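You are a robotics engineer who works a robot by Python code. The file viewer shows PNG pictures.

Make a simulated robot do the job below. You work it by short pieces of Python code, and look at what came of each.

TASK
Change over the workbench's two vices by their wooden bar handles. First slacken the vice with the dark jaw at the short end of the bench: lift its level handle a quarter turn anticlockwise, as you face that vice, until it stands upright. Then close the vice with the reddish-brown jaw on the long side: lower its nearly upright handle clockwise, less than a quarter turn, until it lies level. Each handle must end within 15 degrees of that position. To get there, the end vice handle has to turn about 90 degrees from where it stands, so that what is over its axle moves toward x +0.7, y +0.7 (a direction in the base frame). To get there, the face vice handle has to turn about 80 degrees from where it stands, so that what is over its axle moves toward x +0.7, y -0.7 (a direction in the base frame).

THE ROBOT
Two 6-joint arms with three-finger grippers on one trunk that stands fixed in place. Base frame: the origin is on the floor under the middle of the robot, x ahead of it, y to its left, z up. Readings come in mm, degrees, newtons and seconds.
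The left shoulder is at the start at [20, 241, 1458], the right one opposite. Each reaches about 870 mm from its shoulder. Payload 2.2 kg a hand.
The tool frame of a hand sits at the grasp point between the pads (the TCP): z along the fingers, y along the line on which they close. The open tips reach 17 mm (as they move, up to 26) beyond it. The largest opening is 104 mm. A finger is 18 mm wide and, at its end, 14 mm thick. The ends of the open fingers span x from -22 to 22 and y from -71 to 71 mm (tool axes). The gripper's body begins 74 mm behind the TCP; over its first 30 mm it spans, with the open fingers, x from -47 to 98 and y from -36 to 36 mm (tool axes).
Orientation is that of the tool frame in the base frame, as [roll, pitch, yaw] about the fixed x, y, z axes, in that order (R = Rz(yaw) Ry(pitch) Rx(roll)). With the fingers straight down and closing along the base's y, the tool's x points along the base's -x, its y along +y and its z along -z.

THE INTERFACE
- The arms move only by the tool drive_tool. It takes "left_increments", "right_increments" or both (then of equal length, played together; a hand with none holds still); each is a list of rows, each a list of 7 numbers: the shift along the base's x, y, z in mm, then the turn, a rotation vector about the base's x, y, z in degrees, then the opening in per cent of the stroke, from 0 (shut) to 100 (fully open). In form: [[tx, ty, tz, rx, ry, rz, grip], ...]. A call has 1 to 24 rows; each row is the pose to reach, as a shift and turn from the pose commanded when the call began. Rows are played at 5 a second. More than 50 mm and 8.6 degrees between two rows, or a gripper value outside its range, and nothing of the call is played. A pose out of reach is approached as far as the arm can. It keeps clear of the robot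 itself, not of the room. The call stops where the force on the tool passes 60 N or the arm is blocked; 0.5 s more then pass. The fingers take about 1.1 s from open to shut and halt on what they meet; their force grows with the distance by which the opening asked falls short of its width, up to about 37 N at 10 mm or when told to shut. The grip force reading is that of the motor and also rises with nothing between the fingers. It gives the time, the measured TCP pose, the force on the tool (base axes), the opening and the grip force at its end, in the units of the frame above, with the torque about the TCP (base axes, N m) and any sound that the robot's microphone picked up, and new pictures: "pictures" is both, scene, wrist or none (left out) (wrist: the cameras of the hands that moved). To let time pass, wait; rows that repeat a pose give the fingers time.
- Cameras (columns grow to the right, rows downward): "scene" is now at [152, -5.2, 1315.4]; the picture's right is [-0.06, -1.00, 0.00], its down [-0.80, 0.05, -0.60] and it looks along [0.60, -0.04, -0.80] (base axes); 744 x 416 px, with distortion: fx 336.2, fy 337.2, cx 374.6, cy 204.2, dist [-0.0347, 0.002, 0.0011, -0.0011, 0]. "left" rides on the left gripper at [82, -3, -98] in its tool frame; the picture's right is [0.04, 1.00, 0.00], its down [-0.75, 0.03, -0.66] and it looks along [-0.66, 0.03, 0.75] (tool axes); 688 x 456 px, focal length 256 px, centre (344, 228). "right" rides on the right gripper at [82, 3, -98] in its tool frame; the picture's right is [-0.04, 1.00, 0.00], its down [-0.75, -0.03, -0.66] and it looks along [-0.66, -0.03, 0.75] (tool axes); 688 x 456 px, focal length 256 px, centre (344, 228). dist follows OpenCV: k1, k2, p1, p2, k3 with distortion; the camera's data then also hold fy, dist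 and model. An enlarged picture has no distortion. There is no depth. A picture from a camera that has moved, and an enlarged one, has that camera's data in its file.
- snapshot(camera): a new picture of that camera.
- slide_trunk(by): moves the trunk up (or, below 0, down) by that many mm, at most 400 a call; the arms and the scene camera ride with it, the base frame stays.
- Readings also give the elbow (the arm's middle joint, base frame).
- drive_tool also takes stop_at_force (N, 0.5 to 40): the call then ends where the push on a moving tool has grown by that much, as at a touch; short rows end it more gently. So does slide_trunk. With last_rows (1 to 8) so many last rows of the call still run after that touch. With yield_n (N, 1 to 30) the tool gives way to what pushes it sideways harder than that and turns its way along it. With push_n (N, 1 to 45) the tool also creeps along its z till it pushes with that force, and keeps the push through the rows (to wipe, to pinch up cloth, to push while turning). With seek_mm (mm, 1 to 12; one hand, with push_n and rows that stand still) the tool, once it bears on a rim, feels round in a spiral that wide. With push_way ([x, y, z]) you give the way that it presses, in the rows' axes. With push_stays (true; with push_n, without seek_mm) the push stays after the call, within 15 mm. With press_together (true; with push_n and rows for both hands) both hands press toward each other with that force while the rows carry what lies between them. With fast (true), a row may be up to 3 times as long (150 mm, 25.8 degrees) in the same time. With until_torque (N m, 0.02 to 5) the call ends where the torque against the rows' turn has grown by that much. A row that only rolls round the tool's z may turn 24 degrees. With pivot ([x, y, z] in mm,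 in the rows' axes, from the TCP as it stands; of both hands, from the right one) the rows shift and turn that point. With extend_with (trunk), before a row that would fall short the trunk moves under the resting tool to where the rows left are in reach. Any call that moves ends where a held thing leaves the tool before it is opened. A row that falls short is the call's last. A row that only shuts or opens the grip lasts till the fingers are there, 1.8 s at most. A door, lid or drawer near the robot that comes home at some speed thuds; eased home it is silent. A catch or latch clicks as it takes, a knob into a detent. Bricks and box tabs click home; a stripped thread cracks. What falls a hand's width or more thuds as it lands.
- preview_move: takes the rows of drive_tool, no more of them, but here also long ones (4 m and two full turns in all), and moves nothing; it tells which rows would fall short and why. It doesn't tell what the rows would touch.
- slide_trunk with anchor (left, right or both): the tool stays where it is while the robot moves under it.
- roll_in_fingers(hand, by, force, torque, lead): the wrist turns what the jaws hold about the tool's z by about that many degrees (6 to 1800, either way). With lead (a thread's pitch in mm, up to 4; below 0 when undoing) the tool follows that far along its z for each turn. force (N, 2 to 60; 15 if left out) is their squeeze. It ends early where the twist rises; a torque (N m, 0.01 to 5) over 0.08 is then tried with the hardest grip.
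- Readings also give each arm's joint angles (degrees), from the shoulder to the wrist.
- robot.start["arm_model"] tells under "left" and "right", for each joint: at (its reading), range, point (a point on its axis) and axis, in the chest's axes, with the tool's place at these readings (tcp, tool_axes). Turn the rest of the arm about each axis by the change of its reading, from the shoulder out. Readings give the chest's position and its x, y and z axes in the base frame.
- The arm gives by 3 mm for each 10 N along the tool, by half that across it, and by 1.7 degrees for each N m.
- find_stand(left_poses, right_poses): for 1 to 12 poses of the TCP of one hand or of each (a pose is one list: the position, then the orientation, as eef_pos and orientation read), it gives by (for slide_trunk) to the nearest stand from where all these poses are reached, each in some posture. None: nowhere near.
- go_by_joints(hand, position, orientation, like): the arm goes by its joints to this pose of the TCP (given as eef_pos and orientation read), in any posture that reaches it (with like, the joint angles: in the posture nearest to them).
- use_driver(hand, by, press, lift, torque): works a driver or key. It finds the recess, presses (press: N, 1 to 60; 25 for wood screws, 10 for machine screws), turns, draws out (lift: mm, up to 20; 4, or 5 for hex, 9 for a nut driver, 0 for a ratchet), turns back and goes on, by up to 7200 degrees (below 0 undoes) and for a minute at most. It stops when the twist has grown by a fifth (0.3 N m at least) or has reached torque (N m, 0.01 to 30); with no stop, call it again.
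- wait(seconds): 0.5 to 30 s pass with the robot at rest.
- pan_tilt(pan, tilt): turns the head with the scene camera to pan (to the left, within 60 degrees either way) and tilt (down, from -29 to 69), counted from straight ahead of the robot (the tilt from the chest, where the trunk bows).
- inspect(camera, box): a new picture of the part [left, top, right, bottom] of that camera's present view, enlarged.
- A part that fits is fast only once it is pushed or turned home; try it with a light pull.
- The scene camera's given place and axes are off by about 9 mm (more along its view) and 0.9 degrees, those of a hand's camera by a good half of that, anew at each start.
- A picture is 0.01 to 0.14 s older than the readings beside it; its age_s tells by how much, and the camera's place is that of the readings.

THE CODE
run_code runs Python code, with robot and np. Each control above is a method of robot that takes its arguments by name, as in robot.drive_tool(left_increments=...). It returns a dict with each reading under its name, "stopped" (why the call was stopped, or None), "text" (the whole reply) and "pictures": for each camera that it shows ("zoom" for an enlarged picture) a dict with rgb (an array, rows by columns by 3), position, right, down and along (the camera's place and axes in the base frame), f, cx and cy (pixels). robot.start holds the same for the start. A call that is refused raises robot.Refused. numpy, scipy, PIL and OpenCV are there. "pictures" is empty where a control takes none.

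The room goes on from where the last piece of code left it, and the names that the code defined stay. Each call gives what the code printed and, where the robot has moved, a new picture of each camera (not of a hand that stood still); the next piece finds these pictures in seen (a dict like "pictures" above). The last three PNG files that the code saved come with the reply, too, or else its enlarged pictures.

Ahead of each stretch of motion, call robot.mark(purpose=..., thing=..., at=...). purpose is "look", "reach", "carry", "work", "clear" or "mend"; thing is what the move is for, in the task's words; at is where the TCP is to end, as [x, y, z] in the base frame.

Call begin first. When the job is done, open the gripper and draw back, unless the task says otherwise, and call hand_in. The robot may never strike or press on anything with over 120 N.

Request:
begin()

```text
The code runs in /workdir/runs/start0.
time: 0.0
left_eef_pos: [498.1, 163.3, 1063.1]
left_orientation: [-180.0, 0.1, 180.0]
left_contact_force: [1.1, -0.2, 0.7]
left_wrist_torque: [-0.01, -0.02, 0.02]
left_grip_width: 104.1
left_grasp_force: 0.0
left_joint angles: [26.6, -11.8, 0.0, 88.1, -11.6, -114.6, 0.5]
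left_elbow: [197.3, 167.9, 1169.4]
right_eef_pos: [535.7, -328.4, 1023.9]
right_orientation: [180.0, -0.1, -179.9]
right_contact_force: [0.3, 0.1, 0.4]
right_wrist_torque: [-0.02, 0.0, -0.02]
right_grip_width: 104.0
right_grasp_force: 0.0
right_joint angles: [31.3, 11.0, 0.0, 72.8, 9.7, -104.3, -3.4]
right_elbow: [221.8, -305.4, 1186.1]
trunk travel left (down, up): [-650.0, 92.0]
chest position: [1.2, 0.8, 1458.3]
chest axes: [[1.0, 0.0004, -0.0022], [-0.0004, 1.0, 0.0001], [0.0022, -0.0001, 1.0]]
head pan, tilt: [-3.6, 53.3]
at 0 s; pictures: scene, right, left
```

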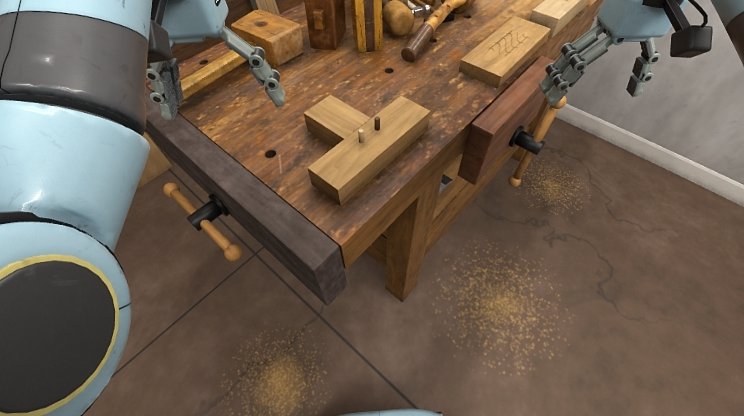

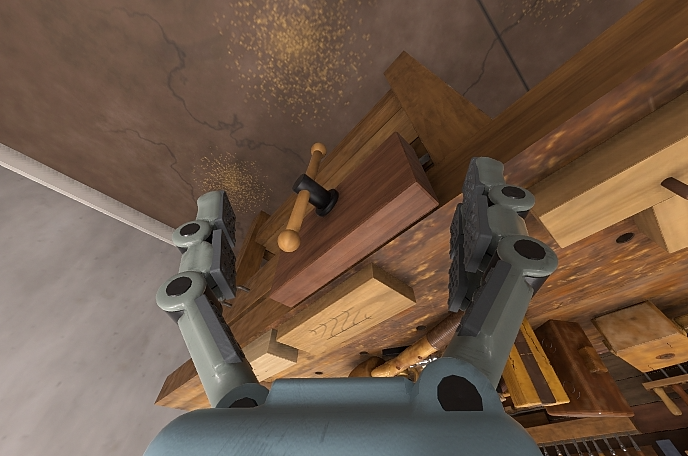

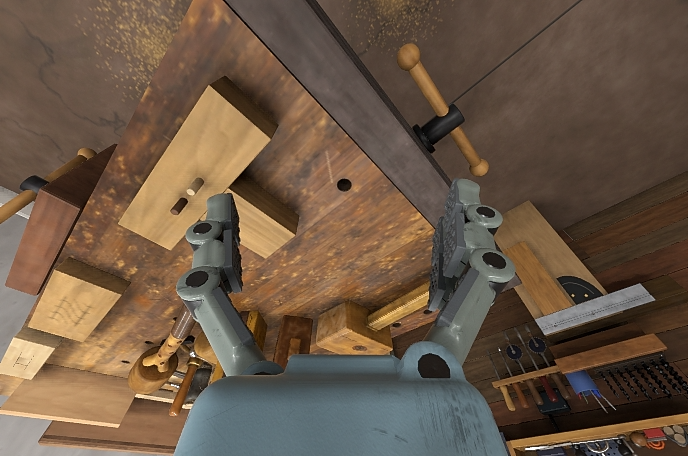

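```python
import json
from PIL import Image
print(robot.start.keys())
print(robot.start['arm_model'])
for k,p in robot.start['pictures'].items():
    print(k,{a:b for a,b in p.items() if a!='rgb'})
P0=robot.start['pictures']
z1=robot.inspect(camera='scene',box=[140,160,280,280])['pictures']['zoom']
z2=robot.inspect(camera='scene',box=[470,80,600,200])['pictures']['zoom']
z3=robot.inspect(camera='left',box=[370,25,520,195])['pictures']['zoom']
for z in (z1,z2,z3): print(z['rgb'].shape,{a:b for a,b in z.items() if a!='rgb'})
```

```text
dict_keys(['stopped', 'text', 'time', 'left_eef_pos', 'left_orientation', 'left_contact_force', 'left_wrist_torque', 'left_grip_width', 'left_grasp_force', 'left_joint angles', 'left_elbow', 'right_eef_pos', 'right_orientation', 'right_contact_force', 'right_wrist_torque', 'right_grip_width', 'right_grasp_force', 'right_joint angles', 'right_elbow', 'trunk travel left (down, up)', 'chest position', 'chest axes', 'head pan, tilt', 'pictures', 'arm_model'])
{'left': {'at': [26.58, -11.77, 0.0, 88.1, -11.59, -114.61, 0.45], 'range': [[-66.0, 170.0], [-23.0, 147.0], [0.0, 0.0], [2.0, 144.0], [-164.0, 164.0], [-115.0, 115.0], [-172.0, 172.0]], 'point': [[19.4, 170.3, 0.2], [19.4, 241.3, 0.2], [64.5, 220.3, -89.9], [197.0, 171.2, -286.6], [301.5, 164.4, -271.2], [497.2, 162.9, -181.0], [497.3, 162.9, -236.0]], 'axis': [[0.0, -1.0, 0.0001], [0.8941, 0.0, 0.4478], [0.0, 0.0, 0.0], [-0.0914, -0.9789, 0.1825], [-0.9082, 0.0067, -0.4185], [-0.0075, -1.0, 0.0001], [-0.0022, 0.0001, 1.0]], 'slides': [False, False, False, False, False, False, False], 'tcp': [497.6, 162.9, -393.2], 'tool_axes': [[-1.0, -0.0004, -0.0022], [-0.0004, 1.0, -0.0001], [0.0022, -0.0001, -1.0]]}, 'right': {'at': [31.32, 10.97, 0.0, 72.84, 9.66, -104.33, -3.36], 'range': [[-66.0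, 170.0], [-23.0, 147.0], [0.0, 0.0], [2.0, 144.0], [-164.0, 164.0], [-115.0, 115.0], [-172.0, 172.0]], 'point': [[19.4, -170.1, 0.3], [19.4, -241.1, 0.3], [72.0, -260.7, -86.1], [220.6, -306.4, -271.7], [325.8, -317.6, -275.4], [534.1, -329.7, -221.6], [534.2, -329.8, -276.6]], 'axis': [[0.0, -1.0, 0.0001], [-0.8541, 0.0, -0.5201], [0.0, 0.0, 0.0], [-0.099, -0.9817, 0.1626], [0.9667, -0.0561, 0.2496], [-0.058, -0.9983, 0.0001], [0.0022, -0.0003, -1.0]], 'slides': [False, False, False, False, False, False, False], 'tcp': [534.5, -329.8, -433.8], 'tool_axes': [[-1.0, -0.0005, -0.0022], [-0.0005, 1.0, -0.0003], [0.0022, -0.0003, -1.0]]}}
scene {'position': array([ 152. ,   -5.2, 1315.4]), 'right': array([-0.0624, -0.998 ,  0.    ]), 'down': array([-0.8006,  0.0501, -0.5971]), 'along': array([ 0.596 , -0.0372, -0.8021]), 'f': 336.2, 'cx': 374.6, 'cy': 204.2, 'fy': 337.2, 'dist': array([-0.0347,  0.002 ,  0.0011, -0.0011,  0.    ]), 'model': 'radial', 'age_s': 0.069}
right {'position': array([ 453.6, -326.7, 1120.1]), 'right': array([ 3.960e-02,  9.992e-01, -9.000e-04]), 'down': array([ 0.7544, -0.0293,  0.6558]), 'along': array([ 0.6552, -0.0267, -0.755 ]), 'f': 256.0, 'cx': 344.0, 'cy': 228.0, 'age_s': 0.085}
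left {'position': array([ 416. ,  159.7, 1161.2]), 'right': array([-0.0427,  0.9991,  0.    ]), 'down': array([0.754 , 0.0321, 0.656 ]), 'along': array([ 0.6553,  0.028 , -0.7548]), 'f': 256.0, 'cx': 344.0, 'cy': 228.0, 'age_s': 0.079}
(417, 744, 3) {'position': array([ 152. ,   -5.2, 1315.4]), 'right': array([-0.0624, -0.998 ,  0.    ]), 'down': array([-0.8006,  0.0501, -0.5971]), 'along': array([ 0.596 , -0.0372, -0.8021]), 'f': 1151.4, 'cx': 942.3, 'cy': 154.2, 'age_s': 0.069}
(417, 744, 3) {'position': array([ 152. ,   -5.2, 1315.4]), 'right': array([-0.0624, -0.998 ,  0.    ]), 'down': array([-0.8006,  0.0501, -0.5971]), 'along': array([ 0.596 , -0.0372, -0.8021]), 'f': 1142.5, 'cx': -183.1, 'cy': 431.3, 'age_s': 0.069}
(456, 688, 3) {'position': array([ 416. ,  159.7, 1161.2]), 'right': array([-0.0427,  0.9991,  0.    ]), 'down': array([0.754 , 0.0321, 0.656 ]), 'along': array([ 0.6553,  0.028 , -0.7548]), 'f': 686.6, 'cx': 73.1, 'cy': 544.5, 'age_s': 0.079}
at 0 s; pictures: 002_zoom.png, 003_zoom.png, 004_zoom.png
```

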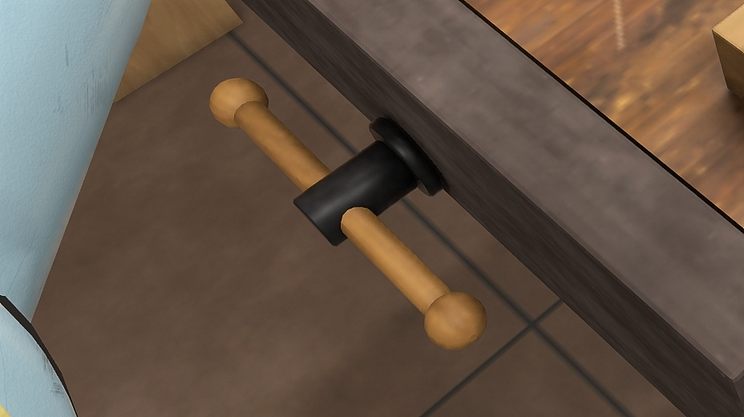

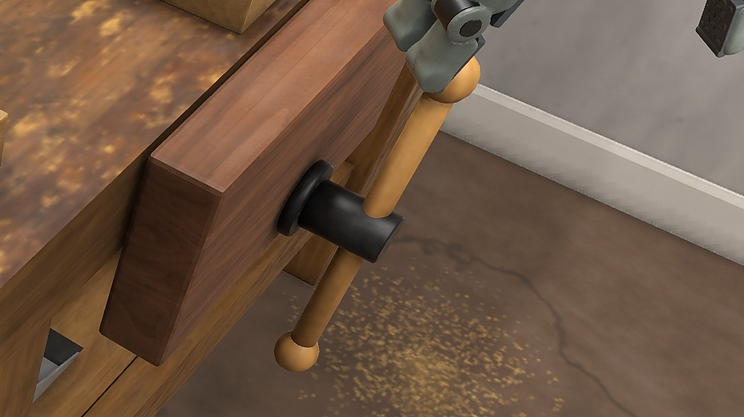

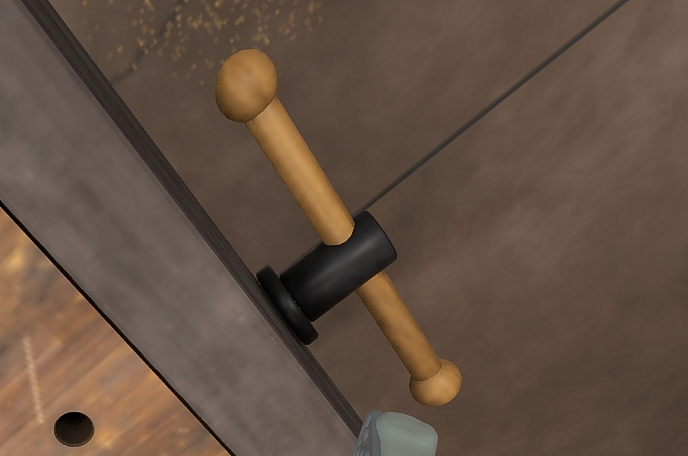

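```python
z4=robot.inspect(camera='right',box=[255,130,375,265])['pictures']['zoom']
print({a:b for a,b in z4.items() if a!='rgb'})
z5=robot.inspect(camera='left',box=[0,120,130,240])['pictures']['zoom']
print({a:b for a,b in z5.items() if a!='rgb'})
import cv2
def ray(p,u,v):
    if 'dist' in p:
        K=np.array([[p['f'],0,p['cx']],[0,p['fy'],p['cy']],[0,0,1]])
        x,y=cv2.undistortPoints(np.array([[[u,v]]],float),K,np.array(p['dist'])).ravel()
    else:
        x=(u-p['cx'])/p['f']; y=(v-p['cy'])/p['f']
    d=np.array(p['along'])+x*np.array(p['right'])+y*np.array(p['down'])
    return np.array(p['position'],float),d/np.linalg.norm(d)
def tri(*rs):
    A=np.zeros((3,3));b=np.zeros(3)
    for o,d in rs:
        M=np.eye(3)-np.outer(d,d);A+=M;b+=M@o
    X=np.linalg.solve(A,b)
    return X,[round(float(np.linalg.norm(np.cross(X-o,d))),1) for o,d in rs]
def proj(p,X):
    r=np.array(X)-p['position'];c=np.array([r@p['right'],r@p['down'],r@p['along']])
    if 'dist' in p:
        K=np.array([[p['f'],0,p['cx']],[0,p['fy'],p['cy']],[0,0,1]])
        return cv2.projectPoints(c[None],np.zeros(3),np.zeros(3),K,np.array(p['dist']))[0].ravel()
    return np.array([p['cx']+p['f']*c[0]/c[2],p['cy']+p['f']*c[1]/c[2]])
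np.set_printoptions(precision=2,suppress=True)
A=tri(ray(z1,455.5,320),ray(z3,246.5,85.5));B=tri(ray(z1,238.5,103),ray(z3,435.5,382))
print(A,B,np.linalg.norm(A[0]-B[0]),(B[0]-A[0])/np.linalg.norm(A[0]-B[0]),(A[0]+B[0])/2)
```

```text
{'position': array([ 453.6, -326.7, 1120.1]), 'right': array([ 3.960e-02,  9.992e-01, -9.000e-04]), 'down': array([ 0.7544, -0.0293,  0.6558]), 'along': array([ 0.6552, -0.0267, -0.755 ]), 'f': 864.6, 'cx': 442.0, 'cy': 331.0, 'age_s': 0.085}
{'position': array([ 416. ,  159.7, 1161.2]), 'right': array([-0.0427,  0.9991,  0.    ]), 'down': array([0.754 , 0.0321, 0.656 ]), 'along': array([ 0.6553,  0.028 , -0.7548]), 'f': 972.7, 'cx': 1307.2, 'cy': 410.4, 'age_s': 0.079}
(array([464.39, 241.55, 765.6 ]), [4.3, 4.3]) (array([595.75, 374.56, 801.53]), [1.5, 1.5]) 190.3668858828846 [0.69 0.7  0.19] [530.07 308.06 783.57]
at 0 s; pictures: 005_zoom.png, 006_zoom.png
```

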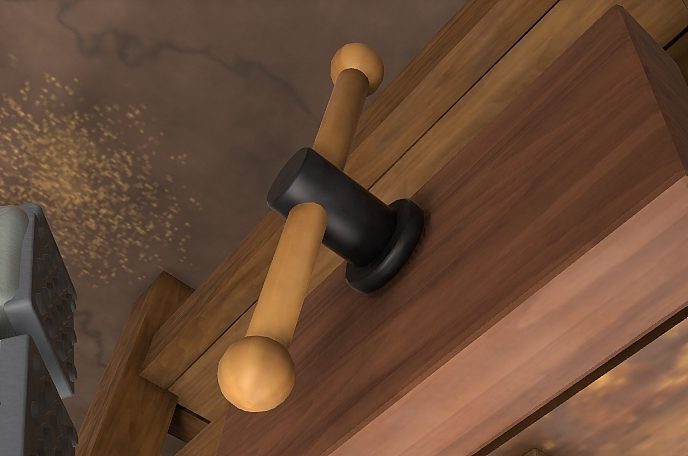

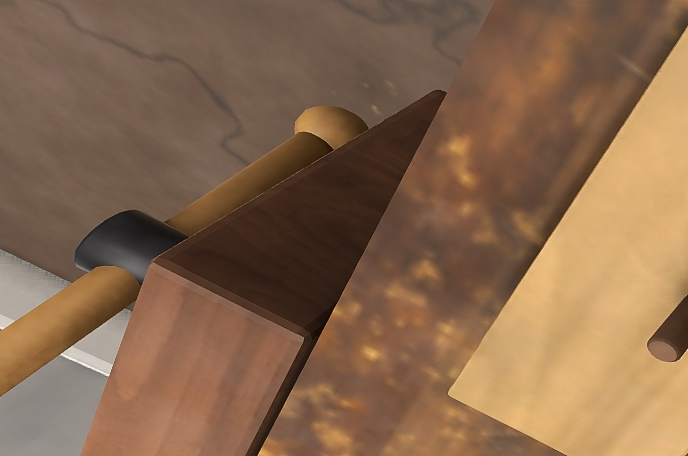

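```python
C=tri(ray(z2,297,352),ray(z4,357.5,68.5),ray(z5,332,133));D=tri(ray(z2,452,74),ray(z4,256.5,373.5))
print(C,D,np.linalg.norm(C[0]-D[0]),(D[0]-C[0])/np.linalg.norm(C[0]-D[0]),(C[0]+D[0])/2)
s1=robot.inspect(camera='scene',box=[240,70,480,210])['pictures']['zoom']
l1=robot.inspect(camera='left',box=[100,60,380,270])['pictures']['zoom']
r1=robot.inspect(camera='right',box=[480,90,688,270])['pictures']['zoom']
```

```text
(array([ 674.55, -384.94,  656.01]), [19.3, 14.3, 13.0]) (array([ 652.1 , -389.88,  924.47]), [10.7, 10.7]) 269.44130905660745 [-0.08 -0.02  1.  ] [ 663.32 -387.41  790.24]
at 0 s; pictures: 007_zoom.png, 008_zoom.png, 009_zoom.png
```

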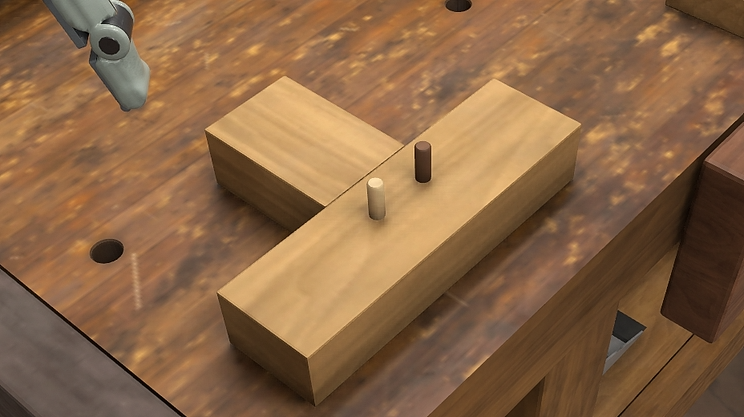

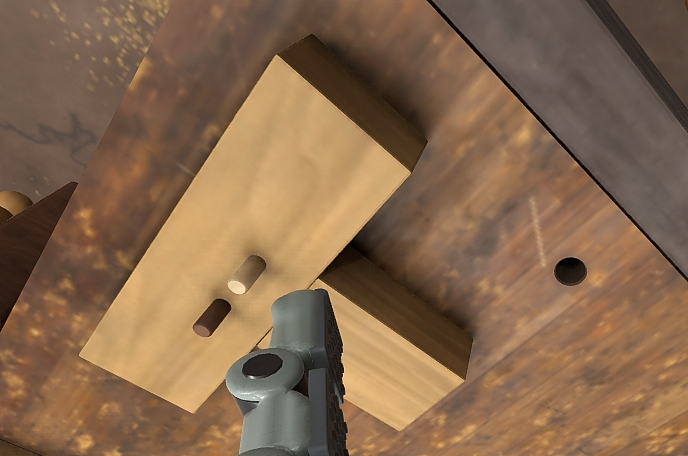

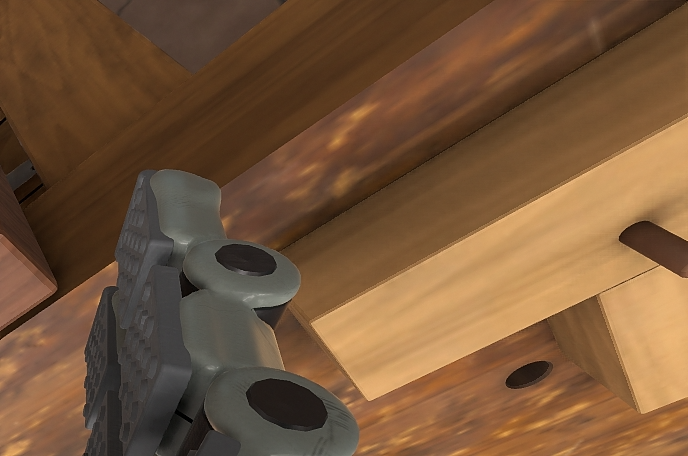

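```python
s2=robot.inspect(camera='scene',box=[380,0,620,140])['pictures']['zoom']
l2=robot.inspect(camera='left',box=[0,170,220,390])['pictures']['zoom']
r2=robot.inspect(camera='right',box=[220,120,460,390])['pictures']['zoom']
```

```text
at 0 s; pictures: 010_zoom.png, 011_zoom.png, 012_zoom.png
```

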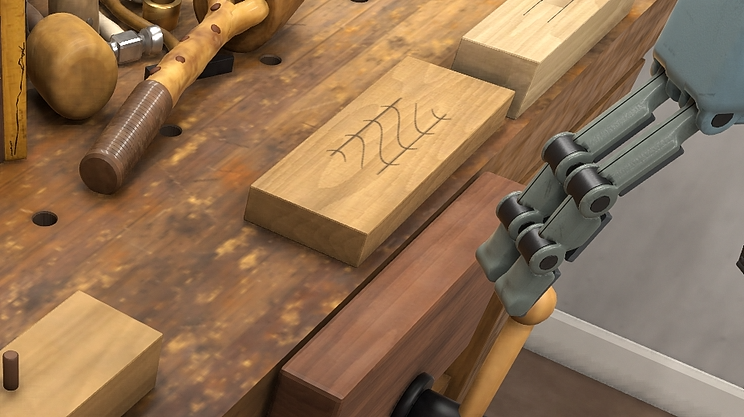

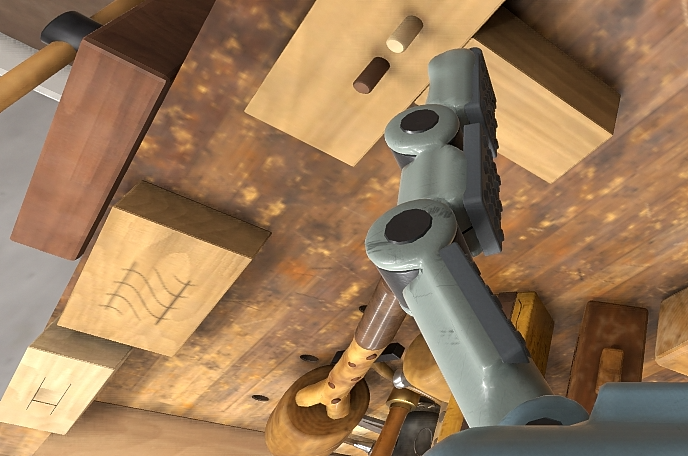

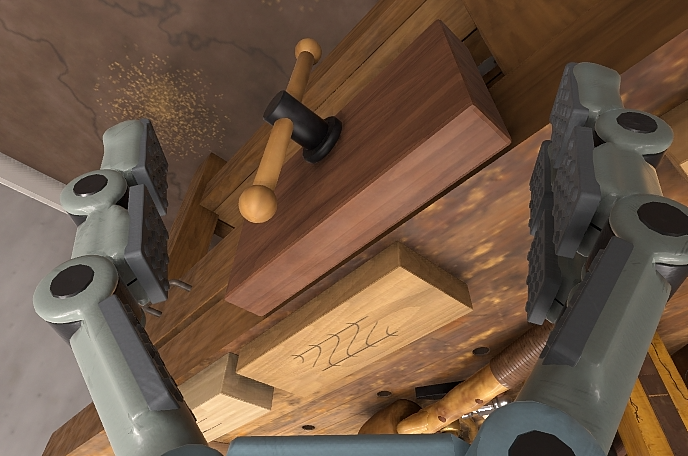

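```python
from scipy.optimize import least_squares
from scipy.spatial.transform import Rotation as Rot
cam_of={id(z1):'s',id(z2):'s',id(s1):'s',id(s2):'s',id(z3):'l',id(z5):'l',id(l1):'l',id(l2):'l',id(z4):'r',id(r1):'r',id(r2):'r'}
obs={
'a':[(s1,218,293),(l1,411,172)],
'b':[(s1,307,358),(l1,277,55)],
'c':[(s1,581,124),(l1,79,355),(r1,311,322)],
'd':[(s1,495,79),(l1,193,413),(r1,368,400)],
'bb':[(s1,316,405),(l1,312,34)],
'ab':[(s1,230,342),(l1,427,141)],
'e':[(s1,206,129),(l1,465,380)],
'f':[(s1,285,76),(l1,400,430),(r1,641,413)],
'hole1':[(s1,107,251),(l1,570.5,271)],
'hole2':[(s2,44.5,218.5),(r1,529,375)],
'dw1':[(s1,375.5,182),(l1,237,287)],
'dw2':[(s1,423,145),(l1,202,330)],
'g':[(s2,250,186),(l2,253,259),(r2,472,309)],
'h':[(s2,367,234),(l2,113,206),(r2,400,265)],
'i':[(s2,515,92),(l2,57,324),(r2,236,372)],
'j':[(s2,408,56),(l2,172,356),(r2,311,398)],
'hb':[(s2,358,267),(l2,143,180),(r2,399,241)],
'gb':[(s2,245,219),(l2,271,233),(r2,466,283)],
'J1':[(z2,222,193),(z5,153,261),(r2,472,104)],
'J2':[(z2,150,155),(z5,306,337),(r2,511,141)],
'J3':[(z2,159,366),(z5,441,90),(r2,439,19)],
'J4':[(s2,485,171),(l2,76,260),(r2,262,316)],
'A':[(z1,455.5,320),(z3,246.5,85.5)],
'B':[(z1,238.5,103),(z3,435.5,382)],
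'C':[(z2,297,352),(z4,357.5,68.5)],
'D':[(z2,450,74),(z4,256.5,373.5)],
}
def corr(p,x):
    R=Rot.from_rotvec(np.radians(x[3:6])).as_matrix()
    q=dict(p);q['position']=p['position']+x[:3]
    for k in('right','down','along'):q[k]=R@p[k]
    return q
names=list(obs)
X0=np.array([tri(*[ray(*o) for o in obs[n]])[0] for n in names])
def res(x):
    cx={'s':x[0:6],'l':x[6:12],'r':x[12:18]};X=dict(zip(names,x[18:].reshape(-1,3)))
    r=[]
    for n in names:
        for p,u,v in obs[n]:
            r+=list((proj(corr(p,cx[cam_of[id(p)]]),X[n])-[u,v])/1.2)
    r+=list(x[0:3]/6)+list(x[3:6]/.55)+list(x[6:9]/3)+list(x[9:12]/.33)+list(x[12:15]/3)+list(x[15:18]/.33)
    for grp in(['a','b','c','d'],['bb','ab','hole1','hole2','hb','gb'],['g','h','i','j'],['J1','J2','J4']):
        zz=np.array([X[k][2] for k in grp]);r+=list((zz-zz.mean())/.7)
    r+=list((X['J1']-X['J3'])[:2]/1.)
    return np.array(r)
sol=least_squares(res,np.r_[np.zeros(18),X0.ravel()],loss='soft_l1')
print(sol.cost,sol.x[:18].reshape(3,6))
X=dict(zip(names,sol.x[18:].reshape(-1,3)))
for n in names:print(n,X[n])
CX={'s':sol.x[0:6],'l':sol.x[6:12],'r':sol.x[12:18]}
for a,b in(('A','B'),('C','D'),('J2','J4'),('J2','J1')):
    d=X[b]-X[a];print(a,b,np.linalg.norm(d),d/np.linalg.norm(d),(X[a]+X[b])/2,np.degrees(np.arctan2(d[1],d[0])))
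print(np.round(sol.fun,1))
```

```text
237.2695866968384 [[  4.88   3.41 -11.04   0.72   1.47  -0.13]
 [ -8.53  -6.9    4.78   0.33   0.34  -0.13]
 [  2.42   2.71  -1.34  -0.33  -0.15  -0.03]]
a [511.45  84.07 909.12]
b [464.3   36.67 909.39]
c [ 630.61 -129.06  909.3 ]
d [678.39 -81.81 908.92]
bb [463.93  36.61 868.73]
ab [510.29  84.21 869.84]
e [643.96  98.1  908.54]
f [692.69  50.41 907.67]
hole1 [585.07 161.51 870.56]
hole2 [642.62 -52.27 931.15]
dw1 [562.23  -2.5  934.08]
dw2 [589.99 -30.11 933.81]
g [ 811.68 -226.4   894.49]
h [ 743.44 -296.09  895.13]
i [ 927.25 -473.03  895.3 ]
j [ 993.85 -403.    895.48]
hb [ 743.26 -295.47  868.4 ]
gb [ 810.9  -227.58  867.06]
J1 [ 610.11 -250.26  864.69]
J2 [ 642.83 -217.46  864.49]
J3 [ 610.41 -250.27  711.45]
J4 [ 864.39 -437.38  864.47]
A [453.43 243.87 756.8 ]
B [608.8  399.81 759.31]
C [ 668.86 -384.64  641.72]
D [ 697.93 -411.01  865.25]
A B 220.1489466693685 [0.71 0.71 0.01] [531.12 321.84 758.05] 45.106144728088196
C D 226.95229683124 [ 0.13 -0.12  0.98] [ 683.4  -397.83  753.49] -42.21202227061303
J2 J4 312.1766760313203 [ 0.71 -0.7  -0.  ] [ 753.61 -327.42  864.48] -44.78659070690148
J2 J1 46.328866569078095 [-0.71 -0.71  0.  ] [ 626.47 -233.86  864.59] -134.9386752767464
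[ -0.   -0.2  -0.   -0.1   0.7  -0.2   0.5  -0.2   0.7   0.    0.4   0.3
   0.1  -0.3   0.1  -0.3  -0.1   0.    0.1  -0.   -0.4  -0.3  -0.3  -0.1
  -0.2  -0.9  -0.1  -0.5  -0.2   0.7  -0.3   0.7   0.5   0.5   0.3   0.9
   0.1  -0.1  -1.   -0.6  -0.9  -0.4  -3.2  67.1  -0.8  -0.1  -0.1   0.2
  -0.1   0.2  -0.1   0.5  -0.2   0.5   0.3  -0.4  -0.4  -0.2   1.1   0.5
   0.5   0.2   0.2  -0.1   0.3   0.4   0.   -0.2   0.2  -0.4  -0.3  -0.1
  -0.7   0.1   0.2   0.2  -5.2  -1.   -1.7  -0.3  -0.9   0.2  -0.3  -0.3
  -0.   -0.1  -0.3  -0.6   0.3   1.1   1.4  -0.6   0.5  -0.    0.2  -0.6
   0.5   0.3   0.1   0.1   0.4   0.4  -0.5  -0.3  -0.2  -0.2  -0.3  -0.2
  -0.2   0.   -0.2   0.3  -0.   -0.2   0.1  -0.    0.1  -0.    0.3  -0.
   0.3   0.    0.1   0.1   0.1   0.1   0.3   0.7   0.2   0.5   0.8   0.6
  -1.8   1.3   2.7  -0.2  -2.8  -2.3   1.6   1.    1.   -0.4   0.8   0.9
  -0.4  -1.   -0.5  -0.1  -0.1   0.3   0.2  -0.4 -15.1 -13.5 -12.5  74.1
 -15.6 -17.5  -0.9   0.    0.3   0.5   0.2  -0.1  -0.1  -0.3   0. ]
at 0 s; pictures: none, as the robot has not moved
```

```python
del obs['hole2']; obs['j']=obs['j'][:2]; obs['gb']=obs['gb'][:2]
obs['hb']=obs['hb'][:2]
names=list(obs)
X0=np.array([X[n] for n in names])
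def res(x):
    cx={'s':x[0:6],'l':x[6:12],'r':x[12:18]};X=dict(zip(names,x[18:].reshape(-1,3)))
    r=[]
    for n in names:
        for p,u,v in obs[n]:
            r+=list((proj(corr(p,cx[cam_of[id(p)]]),X[n])-[u,v])/1.2)
    r+=list(x[0:3]/6)+list(x[3:6]/.55)+list(x[6:9]/3)+list(x[9:12]/.33)+list(x[12:15]/3)+list(x[15:18]/.33)
    for grp in(['a','b','c','d'],['bb','ab','hole1','hb','gb'],['g','h','i','j'],['J1','J2','J4']):
        zz=np.array([X[k][2] for k in grp]);r+=list((zz-zz.mean())/.7)
    r+=list((X['J1']-X['J3'])[:2]/1.)
    return np.array(r)
sol=least_squares(res,np.r_[np.zeros(18),X0.ravel()])
print(sol.cost,sol.x[:18].reshape(3,6))
X=dict(zip(names,sol.x[18:].reshape(-1,3)))
for n in names:print(n,X[n])
CX={'s':sol.x[0:6],'l':sol.x[6:12],'r':sol.x[12:18]}
for a,b in(('A','B'),('C','D'),('J2','J4'),('J2','J1')):
    d=X[b]-X[a];print(a,b,np.linalg.norm(d),d/np.linalg.norm(d),(X[a]+X[b])/2,np.degrees(np.arctan2(d[1],d[0])))
print(np.round(sol.fun,1))
def cc(p):return corr(p,CX[cam_of[id(p)]])
# sizes
for nm,p,k,w in(('ballA',z1,'A',62),('ballA',z3,'A',61),('ballD',z4,'D',77),('ballC',z4,'C',52)):
    q=cc(p);dep=(X[k]-q['position'])@q['along'];print(nm,w*dep/q['f'])
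```

```text
18.270981483553726 [[ 2.27  6.59 -9.54  0.73  1.36 -0.22]
 [-5.26 -0.79  4.21  0.34  0.26 -0.28]
 [ 4.69 -0.86 -1.82 -0.3  -0.23 -0.05]]
a [516.71  88.55 903.97]
b [468.61  40.39 904.15]
c [ 637.12 -128.39  904.57]
d [685.74 -80.35 904.36]
bb [468.85  39.9  860.83]
ab [516.98  88.52 860.87]
e [652.18 102.53 903.05]
f [699.92  54.04 903.66]
hole1 [594.92 168.   860.72]
dw1 [568.64   0.01 928.84]
dw2 [596.84 -28.18 928.69]
g [ 821.94 -228.36  889.47]
h [ 752.28 -299.21  889.98]
i [ 939.65 -480.23  890.24]
j [1008.7  -410.36  889.93]
hb [ 754.52 -301.34  860.57]
gb [ 822.53 -230.24  860.77]
J1 [ 616.49 -252.06  858.79]
J2 [ 649.87 -218.76  858.66]
J3 [ 616.96 -252.15  702.68]
J4 [ 875.58 -443.69  858.77]
A [458.57 251.88 747.26]
B [618.04 411.29 749.51]
C [ 676.04 -389.18  632.24]
D [ 705.85 -416.42  859.52]
A B 225.49378379194277 [0.71 0.71 0.01] [538.31 331.59 748.38] 44.987373742609066
C D 230.84982308607093 [ 0.13 -0.12  0.98] [ 690.94 -402.8   745.88] -42.42668299963789
J2 J4 318.64714633576773 [ 0.71 -0.71  0.  ] [ 762.72 -331.23  858.71] -44.90013094310342
J2 J1 47.149278085008056 [-0.71 -0.71  0.  ] [ 633.18 -235.41  858.73] -135.065738601862
[-0.4 -0.6 -0.3 -0.3  0.2 -0.6  0.2 -0.4 -0.   0.   0.2  0.  -0.2 -0.2
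 -0.6 -0.3 -0.3 -0.2 -0.2 -0.1  0.   0.2  0.   0.1  0.5 -0.1  0.5 -0.2
 -0.2  0.6 -0.3  0.6 -0.1  0.4 -0.1  0.6  0.  -0.1 -0.2  0.1 -0.2  0.1
 -0.   0.1 -0.1  0.1 -0.1  0.4 -0.2  0.4  0.1 -0.4 -0.4 -0.2  0.6  0.3
  0.3  0.2  0.2 -0.1  0.1  0.2 -0.  -0.1  0.4 -0.2 -0.6 -0.5  0.1  0.2
  0.1  0.2 -0.4 -0.  -0.4  0.2  0.1 -0.3  0.1 -0.3  0.8 -0.6  0.4 -0.1
  0.2 -0.3  0.   0.3 -0.1 -0.   0.2  0.5 -0.8 -0.1 -0.3 -0.4 -0.3  0.1
 -0.3  0.1 -0.1  0.5 -0.3 -0.5 -0.   0.  -0.   0.   0.3 -0.   0.3  0.
  0.1  0.2  0.1  0.1  0.3  0.6  0.2  0.4  0.4  1.1 -1.6  1.3  2.5 -0.4
 -1.8 -0.3  1.4  1.   0.8 -0.8  1.6 -0.3 -0.6 -0.9 -0.7 -0.1 -0.4 -0.2
  0.4  0.1  0.1  0.2 -0.1 -0.3  0.  -0.6  0.1  0.5  0.   0.1 -0.1  0.
 -0.5  0.1]
ballA 33.61181885862504
ballA 31.157241954106485
ballD 32.09240979218419
ballC 30.723634703974387
at 0 s; pictures: none, as the robot has not moved
```

```python
AM=robot.start['arm_model']
chest0=np.array(robot.start['chest position']);CA=np.array(robot.start['chest axes']).T
def fk(hand,q,dz=0,full=False):
    m=AM[hand];R=np.eye(3);t=np.zeros(3);pts=[]
    for i in range(7):
        p=np.array(m['point'][i]);pts.append(R@p+t)
        a=np.array(m['axis'][i],float)
        if np.linalg.norm(a)<.5:continue
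        Ri=Rot.from_rotvec(a/np.linalg.norm(a)*np.radians(q[i]-m['at'][i])).as_matrix()
        t=t+R@(p-Ri@p);R=R@Ri
    c=chest0+[0,0,dz]
    P=c+CA@(R@np.array(m['tcp'])+t);Rt=CA@R@np.array(m['tool_axes']).T
    if full:return P,Rt,[c+CA@p for p in pts]
    return P,Rt
idx=[0,1,3,4,5,6]
def ik(hand,P,R,q0,dz=0):
    rg=np.array(AM[hand]['range'])[idx]
    def f(x):
        q=np.zeros(7);q[idx]=x;p,r=fk(hand,q,dz)
        return np.r_[p-P,np.degrees(Rot.from_matrix(r@R.T).as_rotvec())*4]
    s=least_squares(f,np.clip(np.array(q0,float)[idx],rg[:,0]+.01,rg[:,1]-.01),bounds=(rg[:,0],rg[:,1]))
    q=np.zeros(7);q[idx]=s.x
    return q,np.linalg.norm(s.fun)
print(fk('left',AM['left']['at']),fk('right',AM['right']['at']))
up=np.array([0,0,1.]);s=np.sqrt(.5)
H1=np.array([538.3,331.6,748.4]);a1=np.array([s,-s,0]);rt1=np.array([-s,-s,0])
H2=np.array([690.9,-402.8,746.]);a2=np.array([s,s,0]);rt2=np.array([s,-s,0])
def RV(ax,deg):return Rot.from_rotvec(np.array(ax)*np.radians(deg)).as_matrix()
def frame(x,z):return np.column_stack([x,np.cross(z,x),z])
def rpy(R):return Rot.from_matrix(R).as_euler('xyz',degrees=True)
def poseL(th,r=62,al=0,back=0):
    R0=RV(rt1,al)@frame(-rt1,a1);Q=RV(a1,-th);R=Q@R0
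    return H1+Q@(rt1*r)-back*R[:,2],R
def poseR(th,r=-62,al=20,back=0,cam=-1):
    R0=RV(up,-al)@frame(cam*up,a2);Q=RV(a2,th);R=Q@R0
    return H2+Q@(up*r)-back*R[:,2],R
print(poseL(90)[0],poseR(90,62)[0],poseR(10,62)[0])
for dz in(-300,-400):
    print('dz',dz)
    q=AM['left']['at']
    for th,b in((0,100),(0,0),(30,0),(60,0),(90,0),(90,100)):
        q,e=ik('left',*poseL(th,back=b),q,dz);print(' L',th,b,q.round(0),round(e,1),fk('left',q,dz,True)[2][3].round(0))
for dz in(-400,-500):
  for r in(-62,62):
    for al in(0,20,30):
        q=AM['right']['at'];print('dz',dz,'r',r,'al',al)
        for th,b in((10,100),(10,0),(50,0),(90,0),(90,100)):
            q,e=ik('right',*poseR(th,r,al,back=b),q,dz);print(' R',th,b,q.round(0),round(e,1),fk('right',q,dz,True)[2][3].round(0))
```

```text
(array([ 497.87,  163.94, 1064.02]), array([[-1., -0.,  0.],
       [-0.,  1.,  0.],
       [-0.,  0., -1.]])) (array([ 534.88, -328.74, 1023.29]), array([[-1., -0.,  0.],
       [-0.,  1., -0.],
       [-0., -0., -1.]]))
[538.3 331.6 810.4] [ 734.74 -446.64  746.  ] [ 698.51 -410.41  807.06]
dz -300
 L 0 100 [-12.  37.   0.  78. -35.  56. -26.] 0.0 [ -8. 451. 886.]
 L 0 0 [ -1.  26.   0.  76. -53.  53. -17.] 0.0 [ 46. 391. 849.]
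 L 30 0 [ -1.  28.   0.  81. -53.  50.  18.] 0.0 [ 44. 406. 856.]
 L 60 0 [  1.  31.   0.  81. -53.  50.  51.] 0.0 [ 57. 418. 865.]
 L 90 0 [  6.  32.   0.  75. -53.  53.  82.] 0.0 [ 81. 423. 872.]
 L 90 100 [ -6.  45.   0.  78. -33.  55.  72.] 0.0 [ 24. 483. 913.]
dz -400
 L 0 100 [-21.  53.   0.  98. -19.  42. -26.] 0.0 [-25. 518. 857.]
 L 0 0 [ -5.  35.   0.  95. -55.  42.  -0.] 0.0 [ 27. 438. 775.]
 L 30 0 [ -4.  38.   0.  99. -55.  40.  34.] 0.0 [ 32. 454. 787.]
 L 60 0 [ -1.  41.   0.  97. -55.  41.  68.] 0.0 [ 48. 466. 798.]
 L 90 0 [  4.  41.   0.  92. -55.  44.  98.] 0.0 [ 70. 467. 803.]
 L 90 100 [-14.  62.   0.  94. -16.  43.  72.] 0.0 [ 10. 544. 892.]
dz -400 r -62 al 0
 R 10 100 [  44.   33.    0.   11.  120.  -80. -108.] 19.8 [ 242. -427.  872.]
 R 10 0 [  49.   25.    0.   11.  116.  -70. -108.] 30.5 [ 273. -388.  876.]
 R 50 0 [ 51.  25.   0.   6. 116. -76. -70.] 0.0 [ 281. -385.  885.]
 R 90 0 [ 56.  26.   0.   2. 114. -80. -30.] 23.0 [ 293. -388.  908.]
 R 90 100 [ 51.  34.   0.   2. 116. -91. -30.] 34.3 [ 263. -430.  903.]
dz -400 r -62 al 20
 R 10 100 [ 12.  34.   0.  63. 131. -41. -93.] 0.0 [ 110. -432.  787.]
 R 10 0 [ 32.  24.   0.  39. 122. -45. -99.] 0.0 [ 213. -379.  809.]
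 R 50 0 [ 25.  27.   0.  61.  94. -46. -28.] 0.0 [ 177. -396.  794.]
 R 90 0 [ 31.  30.   0.  61.  90. -63.  17.] 0.0 [ 201. -410.  819.]
 R 90 100 [ 20.  44.   0.  72. 104. -62.  20.] 0.0 [ 134. -479.  837.]
dz -400 r -62 al 30
 R 10 100 [  5.  32.   0.  77. 124. -22. -86.] 0.0 [  75. -424.  772.]
 R 10 0 [ 25.  22.   0.  53. 117. -29. -92.] 0.0 [ 182. -370.  783.]
 R 50 0 [ 23.  26.   0.  71.  72. -43.  -7.] 0.0 [ 166. -393.  786.]
 R 90 0 [ 33.  29.   0.  64.  76. -68.  26.] 0.0 [ 211. -408.  825.]
 R 90 100 [ 25.  44.   0.  76.  90. -69.  32.] 0.0 [ 151. -478.  846.]
dz -400 r 62 al 0
 R 10 100 [ 42.  38.   0.  31. 120. -78. -89.] 0.0 [ 224. -454.  880.]
 R 10 0 [ 59.  29.   0.  11. 110. -75. -97.] 2.7 [ 294. -406.  929.]
 R 50 0 [ 58.  29.   0.  11. 110. -70. -58.] 33.4 [ 292. -407.  926.]
 R 90 0 [ 56.  28.   0.  11. 111. -67. -20.] 55.3 [ 287. -403.  913.]
 R 90 100 [ 52.  36.   0.  11. 115. -76. -21.] 44.7 [ 257. -442.  910.]
dz -400 r 62 al 20
 R 10 100 [ 13.  44.   0.  78. 120. -34. -68.] 0.0 [ 105. -478.  824.]
 R 10 0 [ 31.  30.   0.  60. 104. -40. -69.] 0.0 [ 202. -410.  820.]
 R 50 0 [ 49.  29.   0.  35.  92. -56. -35.] 0.0 [ 266. -408.  884.]
 R 90 0 [ 62.  29.   0.  11.  87. -65.  -9.] 37.2 [ 300. -405.  941.]
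 R 90 100 [ 62.  37.   0.  11.  89. -76.  -9.] 17.0 [ 276. -447.  955.]
dz -400 r 62 al 30
 R 10 100 [  7.  43.   0.  91.  93. -19. -41.] 0.0 [  81. -475.  814.]
 R 10 0 [ 27.  28.   0.  70.  86. -28. -51.] 0.0 [ 184. -403.  802.]
 R 50 0 [ 43.  29.   0.  50.  75. -51. -15.] 0.0 [ 248. -407.  861.]
 R 90 0 [ 65.  28.   0.  11.  74. -64.  -2.] 32.1 [ 307. -401.  956.]
 R 90 100 [ 67.  36.   0.  11.  74. -77.  -3.] 9.2 [ 288. -443.  978.]
dz -500 r -62 al 0
 R 10 100 [ 34.  38.   0.  40. 123. -74. -88.] 0.0 [ 198. -453.  753.]
 R 10 0 [ 47.  29.   0.  27. 113. -71. -92.] 0.0 [ 263. -404.  776.]
 R 50 0 [ 33.  30.   0.  54. 114. -62. -39.] 0.0 [ 208. -414.  727.]
 R 90 0 [ 30.  33.   0.  66. 113. -58.  11.] 0.0 [ 191. -425.  723.]
 R 90 100 [ 18.  46.   0.  72. 131. -58.   6.] 0.0 [ 121. -488.  741.]
dz -500 r -62 al 20
 R 10 100 [  9.  43.   0.  81. 123. -32. -71.] 0.0 [  88. -475.  715.]
 R 10 0 [ 27.  29.   0.  64. 105. -38. -70.] 0.0 [ 184. -406.  704.]
 R 50 0 [ 26.  32.   0.  77.  84. -49.  -6.] 0.0 [ 174. -423.  710.]
 R 90 0 [ 34.  34.   0.  73.  86. -67.  33.] 0.0 [ 206. -431.  739.]
 R 90 100 [ 24.  51.   0.  81. 104. -64.  33.] 0.0 [ 138. -505.  772.]
dz -500 r -62 al 30
 R 10 100 [  3.  42.   0.  93.  94. -17. -43.] 0.0 [  65. -469.  705.]
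 R 10 0 [ 23.  27.   0.  73.  87. -26. -52.] 0.0 [ 166. -397.  688.]
 R 50 0 [ 25.  31.   0.  84.  64. -50.  11.] 0.0 [ 173. -417.  705.]
 R 90 0 [ 38.  33.   0.  74.  75. -75.  39.] 0.0 [ 223. -425.  749.]
 R 90 100 [ 32.  48.   0.  82.  90. -75.  44.] 0.0 [ 167. -496.  780.]
dz -500 r 62 al 0
 R 10 100 [ 39.  44.   0.  52. 120. -71. -71.] 0.0 [ 199. -479.  785.]
 R 10 0 [ 50.  33.   0.  44. 108. -68. -72.] 0.0 [ 261. -425.  794.]
 R 50 0 [ 67.  31.   0.  11. 104. -74. -50.] 9.4 [ 304. -416.  870.]
 R 90 0 [ 64.  30.   0.  11. 106. -71. -13.] 27.8 [ 299. -414.  854.]
 R 90 100 [ 60.  39.   0.  11. 110. -81. -13.] 17.2 [ 269. -454.  852.]
dz -500 r 62 al 20
 R 10 100 [ 16.  52.   0.  88. 110. -32. -46.] 0.0 [ 106. -512.  765.]
 R 10 0 [ 34.  34.   0.  72.  90. -42. -46.] 0.0 [ 207. -431.  740.]
 R 50 0 [ 49.  33.   0.  51.  84. -59. -15.] 0.0 [ 260. -425.  792.]
 R 90 0 [ 70.  30.   0.  11.  81. -71.  -1.] 16.3 [ 310. -414.  888.]
 R 90 100 [ 74.  39.   0.   7.  81. -82.  -3.] 0.0 [ 286. -455.  912.]
dz -500 r 62 al 30
 R 10 100 [ 11.  53.   0. 100.  73. -23.  -9.] 0.0 [  90. -513.  760.]
 R 10 0 [ 31.  32.   0.  81.  68. -35. -26.] 0.0 [ 196. -424.  725.]
 R 50 0 [ 47.  32.   0.  60.  68. -59.   0.] 0.0 [ 255. -421.  783.]
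 R 90 0 [ 74.  29.   0.  11.  68. -72.   5.] 14.7 [ 316. -409.  904.]
 R 90 100 [ 70.  38.   0.  23.  71. -85.  11.] 0.0 [ 286. -451.  896.]
at 0 s; pictures: none, as the robot has not moved
```

```python
print('plywood corner',tri(ray(cc(z1),243,23),ray(corr(P0['left'],CX['l']),529,200)))
def pl(P,R):return [float(v) for v in np.r_[P,rpy(R)]]
r=robot.find_stand(left_poses=[pl(*poseL(t,back=b)) for t,b in((0,90),(0,0),(45,0),(90,0),(90,100))],right_poses=[pl(*poseR(t,back=b)) for t,b in((10,90),(10,0),(50,0),(90,0),(90,100))])
print(r['text'] if r else r)
PL,RL=poseL(0,back=90);PR,RR=poseR(10,back=90)
PL=PL+[0,0,400];PR=PR+[0,0,400]
qL,e=ik('left',PL,RL,[-21,53,0,98,-19,42,-26]);print(PL,qL,e)
qR,e=ik('right',PR,RR,[12,34,0,63,131,-41,-93]);print(PR,qR,e)
for h,qe in(('left',qL),('right',qR)):
    q0=np.array(AM[h]['at'])
    for t in np.linspace(0,1,9):
        P,R,pts=fk(h,q0+(qe-q0)*t,0,True);print(h,t,P.round(0),R[:,2],pts[3].round(0),pts[5].round(0))
def ease(n):
    t=np.arange(1,n+1)/n
    v=np.minimum(1,np.minimum(t-.5/n,1-t+.5/n)/.2);c=np.cumsum(v);return c/c[-1]
def cur(r,h):return np.array(r[h+'_eef_pos'],float),Rot.from_euler('xyz',r[h+'_orientation'],degrees=True).as_matrix()
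def line_rows(P0_,R0_,P1,R1,n,g0,g1):
    rv=np.degrees(Rot.from_matrix(R1@R0_.T).as_rotvec())
    return [[*map(float,(P1-P0_)*t),*map(float,rv*t),float(g0+(g1-g0)*t)] for t in ease(n)]
rowsR=line_rows(*cur(robot.start,'right'),PR,RR,18,100,60)
print(rowsR[-1])
q=AM['right']['at'];p0,R0=cur(robot.start,'right')
for w in rowsR:
    q,e=ik('right',p0+w[:3],Rot.from_rotvec(np.radians(w[3:6])).as_matrix()@R0,q);print(q.round(0),round(e,1))
print(robot.preview_move(right_increments=rowsR)['text'])
rowsL=line_rows(*cur(robot.start,'left'),PL,RL,18,100,60)
print(rowsL[-1])
q=AM['left']['at'];p0,R0=cur(robot.start,'left')
for w in rowsL:
    q,e=ik('left',p0+w[:3],Rot.from_rotvec(np.radians(w[3:6])).as_matrix()@R0,q);print(q.round(0),round(e,1))
print(robot.preview_move(left_increments=rowsL)['text'])
```

```text
plywood corner (array([527.05, 312.88, 949.55]), [32.9, 32.9])
code8:3: UserWarning: Gimbal lock detected. Setting third angle to zero since it is not possible to uniquely determine all angles.
  r=robot.find_stand(left_poses=[pl(*poseL(t,back=b)) for t,b in((0,90),(0,0),(45,0),(90,0),(90,100))],right_poses=[pl(*poseR(t,back=b)) for t,b in((10,90),(10,0),(50,0),(90,0),(90,100))])
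by: -400.0
[ 430.82  351.4  1148.4 ] [-19.28  51.51   0.    97.65 -22.99  41.07 -22.45] 3.515388679847651e-13
[ 602.05 -433.55 1090.29] [ 13.92  32.95   0.    61.27 129.48 -40.96 -92.75] 5.944038773754685e-13
left 0.0 [ 498.  164. 1064.] [ 0.  0. -1.] [ 198.  172. 1171.] [ 498.  164. 1276.]
left 0.125 [ 532.  251. 1027.] [ 0.25  0.16 -0.95] [ 170.  219. 1149.] [ 478.  217. 1229.]
left 0.25 [ 555.  334. 1017.] [ 0.48  0.31 -0.82] [ 138.  266. 1136.] [ 452.  268. 1191.]
left 0.375 [ 567.  399. 1032.] [ 0.69  0.38 -0.62] [ 105.  313. 1132.] [ 421.  318. 1163.]
left 0.5 [ 570.  438. 1062.] [ 0.85  0.35 -0.39] [  71.  359. 1138.] [ 389.  364. 1144.]
left 0.625 [ 562.  445. 1096.] [ 0.97  0.18 -0.18] [  39.  402. 1154.] [ 357.  406. 1135.]
left 0.75 [ 539.  425. 1124.] [ 1.   -0.08 -0.04] [  12.  442. 1178.] [ 327.  443. 1133.]
left 0.875 [ 496.  389. 1141.] [ 0.91 -0.4   0.01] [  -9.  479. 1210.] [ 301.  475. 1138.]
left 1.0 [ 431.  351. 1148.] [ 0.71 -0.71 -0.  ] [ -22.  511. 1247.] [ 281.  501. 1148.]
right 0.0 [ 535. -329. 1023.] [ 0. -0. -1.] [ 221. -305. 1186.] [ 535. -329. 1235.]
right 0.125 [ 544. -308. 1006.] [ 0.09  0.21 -0.97] [ 209. -322. 1182.] [ 524. -352. 1212.]
right 0.25 [ 552. -291. 1001.] [ 0.19  0.4  -0.9 ] [ 197. -337. 1179.] [ 512. -376. 1191.]
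right 0.375 [ 560. -281. 1007.] [ 0.29  0.56 -0.77] [ 184. -353. 1177.] [ 498. -401. 1171.]
right 0.5 [ 570. -283. 1023.] [ 0.41  0.67 -0.62] [ 171. -369. 1176.] [ 483. -425. 1153.]
right 0.625 [ 582. -299. 1043.] [ 0.54  0.71 -0.45] [ 158. -384. 1177.] [ 467. -450. 1138.]
right 0.75 [ 592. -330. 1063.] [ 0.68  0.68 -0.29] [ 145. -398. 1179.] [ 449. -475. 1124.]
right 0.875 [ 600. -376. 1080.] [ 0.8   0.58 -0.15] [ 132. -413. 1182.] [ 430. -499. 1112.]
right 1.0 [ 602. -434. 1090.] [ 0.9   0.43 -0.06] [ 119. -427. 1186.] [ 411. -524. 1103.]
[66.35013020364181, -105.15347459360333, 66.38712502849296, 25.97219348890796, -82.95101944446142, 12.622631203710815, 60.0]
[  31.   11.    0.   73.   10. -104.   -3.] 0.0
[  30.   12.    0.   75.   12. -102.   -3.] 0.0
[  28.   14.    0.   78.   16. -100.   -4.] 0.0
[ 25.  17.   0.  82.  20. -95.  -4.] 0.0
[ 23.  19.   0.  84.  25. -89.  -4.] 0.0
[ 20.  22.   0.  86.  31. -83.  -4.] 0.0
[ 18.  25.   0.  88.  36. -76.  -6.] 0.0
[ 15.  28.   0.  88.  41. -69.  -8.] 0.0
[ 13.  30.   0.  88.  47. -61. -11.] 0.0
[ 11.  32.   0.  87.  53. -54. -15.] 0.0
[ 10.  33.   0.  85.  61. -46. -22.] 0.0
[  9.  34.   0.  82.  71. -40. -31.] 0.0
[  9.  35.   0.  79.  84. -36. -44.] 0.0
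[  9.  35.   0.  75.  99. -34. -60.] 0.0
[ 11.  34.   0.  70. 114. -36. -75.] 0.0
[ 12.  33.   0.  65. 123. -38. -86.] 0.0
[ 13.  33.   0.  62. 128. -40. -91.] 0.0
[ 14.  33.   0.  61. 129. -41. -93.] 0.0
every row is in reach
[-67.28023074035531, 188.09898987322333, 85.30000000000018, 41.84510015008802, -100.77418057912162, -100.77418057912162, 60.0]
[  26.  -12.    0.   89.  -12. -114.   -1.] 0.0
[  24.  -12.    0.   93.  -14. -112.   -5.] 0.0
[  21.  -13.    0.   98.  -16. -109.  -12.] 0.0
[  16.  -13.    0.  105.  -18. -104.  -21.] 0.0
[ 11. -12.   0. 111. -16. -97. -29.] 0.0
[  6. -10.   0. 117. -13. -91. -36.] 0.0
[  1.  -5.   0. 121.  -6. -83. -41.] 0.0
[ -4.   1.   0. 124.   1. -74. -45.] 0.0
[ -8.   9.   0. 126.   9. -64. -49.] 0.0
[-13.  18.   0. 126.  17. -52. -52.] 0.0
[-17.  27.   0. 124.  25. -38. -57.] 0.0
[-20.  36.   0. 121.  37. -24. -68.] 0.0
[ -22.   42.    0.  117.   69.  -13. -101.] 0.0
[ -23.   47.    0.  112.  130.  -15. -165.] 0.0
[ -20.   49.    0.  108.  134.  -23. -172.] 21.8
[ -17.   51.    0.  105.  133.  -29. -172.] 40.3
[ -15.   51.    0.  103.  132.  -33. -172.] 51.3
[ -15.   52.    0.  103.  132.  -35. -172.] 54.9
left hand would fall short: row 2, 3, 4, 5, 6, 7, 8, 9, 10, 11, 12, 13, 14, 15, 16, 17, 18 (row 2: the arm would meet the robot's body; short by 7.0 mm and 4.0 degrees; another posture of the arm reaches the last pose; with extend_with the robot looks for a place from which the rows are in reach)
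at 0 s; pictures: scene
```

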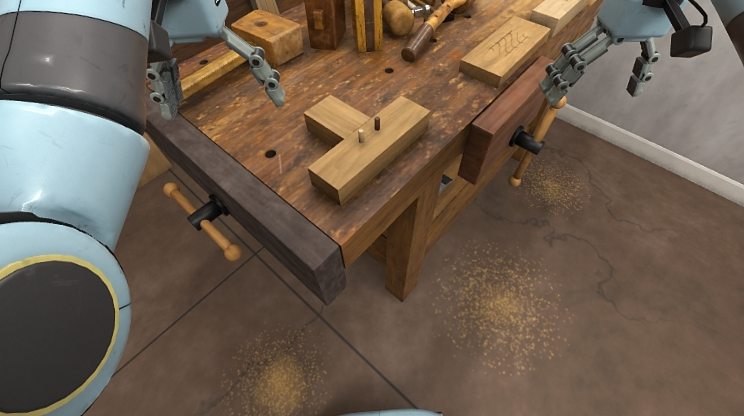

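```python
def rows_from(p0,R0,poses,grips):
    out=[]
    for (P,R),g in zip(poses,grips):
        out.append([*map(float,P-p0),*map(float,np.degrees(Rot.from_matrix(R@R0.T).as_rotvec())),float(g)])
    return out
def steps(rows):
    w=np.vstack([np.zeros(7),rows]);Rs=Rot.from_rotvec(np.radians(w[:,3:6]))
    return np.linalg.norm(np.diff(w[:,:3],axis=0),axis=1).max(),np.degrees((Rs[1:]*Rs[:-1].inv()).magnitude()).max()
q0=np.array(AM['left']['at'])
ts=np.linspace(0,1,201);pp=[fk('left',q0+(qL-q0)*t) for t in ts]
Rs=Rot.from_matrix([p[1] for p in pp]);arc=np.r_[0,np.cumsum(np.degrees((Rs[1:]*Rs[:-1].inv()).magnitude()))]
print(arc[-1])
v=np.ones(24);v[[0,-1]]=.4;v[[1,-2]]=.8;c=np.cumsum(v)/v.sum()
tt=np.interp(c*arc[-1],arc,ts)
rowsL=rows_from(*fk('left',q0),[fk('left',q0+(qL-q0)*t) for t in tt],100-40*c)
rowsR=line_rows(*cur(robot.start,'right'),PR,RR,24,100,55)
print(steps(rowsL),steps(rowsR));print(q0[5]+(qL-q0)[5]*tt)
print(robot.preview_move(left_increments=rowsL,right_increments=rowsR)['text'])
```

```text
161.77859152008094
(np.float64(40.434111077935924), np.float64(7.221478123524222)) (np.float64(7.337950033816573), np.float64(4.57268673476599))
[-111.32 -104.81  -96.81  -88.96  -81.27  -73.73  -66.33  -59.07  -51.93
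  -44.91  -37.99  -31.17  -24.43  -17.76  -11.17   -4.63    1.85    8.28
   14.67   21.01   27.32   33.59   38.58   41.07]
every row is in reach
at 0 s; pictures: scene
```

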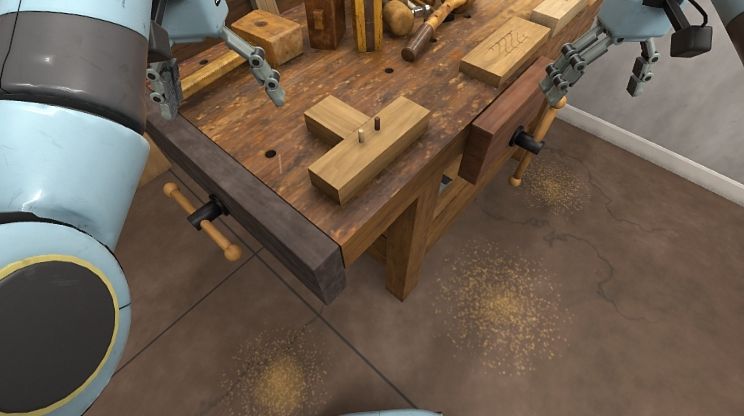

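```python
robot.mark(purpose='reach',thing='end vice handle',at=[float(v) for v in PL])
r=robot.drive_tool(left_increments=rowsL,right_increments=rowsR)
print(r['text'])
```

```text
time: 5.3
left_eef_pos: [430.6, 349.9, 1148.4]
left_orientation: [90.3, -0.1, 45.3]
left_contact_force: [0.6, 0.1, 0.1]
left_wrist_torque: [0.0, -0.01, 0.02]
left_grip_width: 62.6
left_grasp_force: 0.1
left_joint angles: [-19.5, 51.5, 0.0, 98.0, -23.1, 40.4, -22.6]
left_elbow: [-20.6, 510.6, 1249.2]
right_eef_pos: [601.1, -434.9, 1089.4]
right_orientation: [109.3, 79.8, 134.2]
right_contact_force: [-0.5, 0.3, -0.1]
right_wrist_torque: [-0.02, -0.01, 0.02]
right_grip_width: 59.3
right_grasp_force: 0.1
right_joint angles: [13.8, 33.0, 0.0, 61.3, 129.7, -40.9, -92.7]
right_elbow: [119.4, -428.2, 1188.6]
left joints allow a turn about the tool's z of: [150.0, -190.0]
right joints allow a turn about the tool's z of: [260.0, -80.0]
trunk travel left (down, up): [-650.0, 92.0]
chest position: [0.9, 1.0, 1458.3]
chest axes: [[1.0, 0.0, -0.002], [0.0, 1.0, -0.0001], [0.002, 0.0001, 1.0]]
head pan, tilt: [-3.6, 53.3]
at 5 s; pictures: scene, right, left
```

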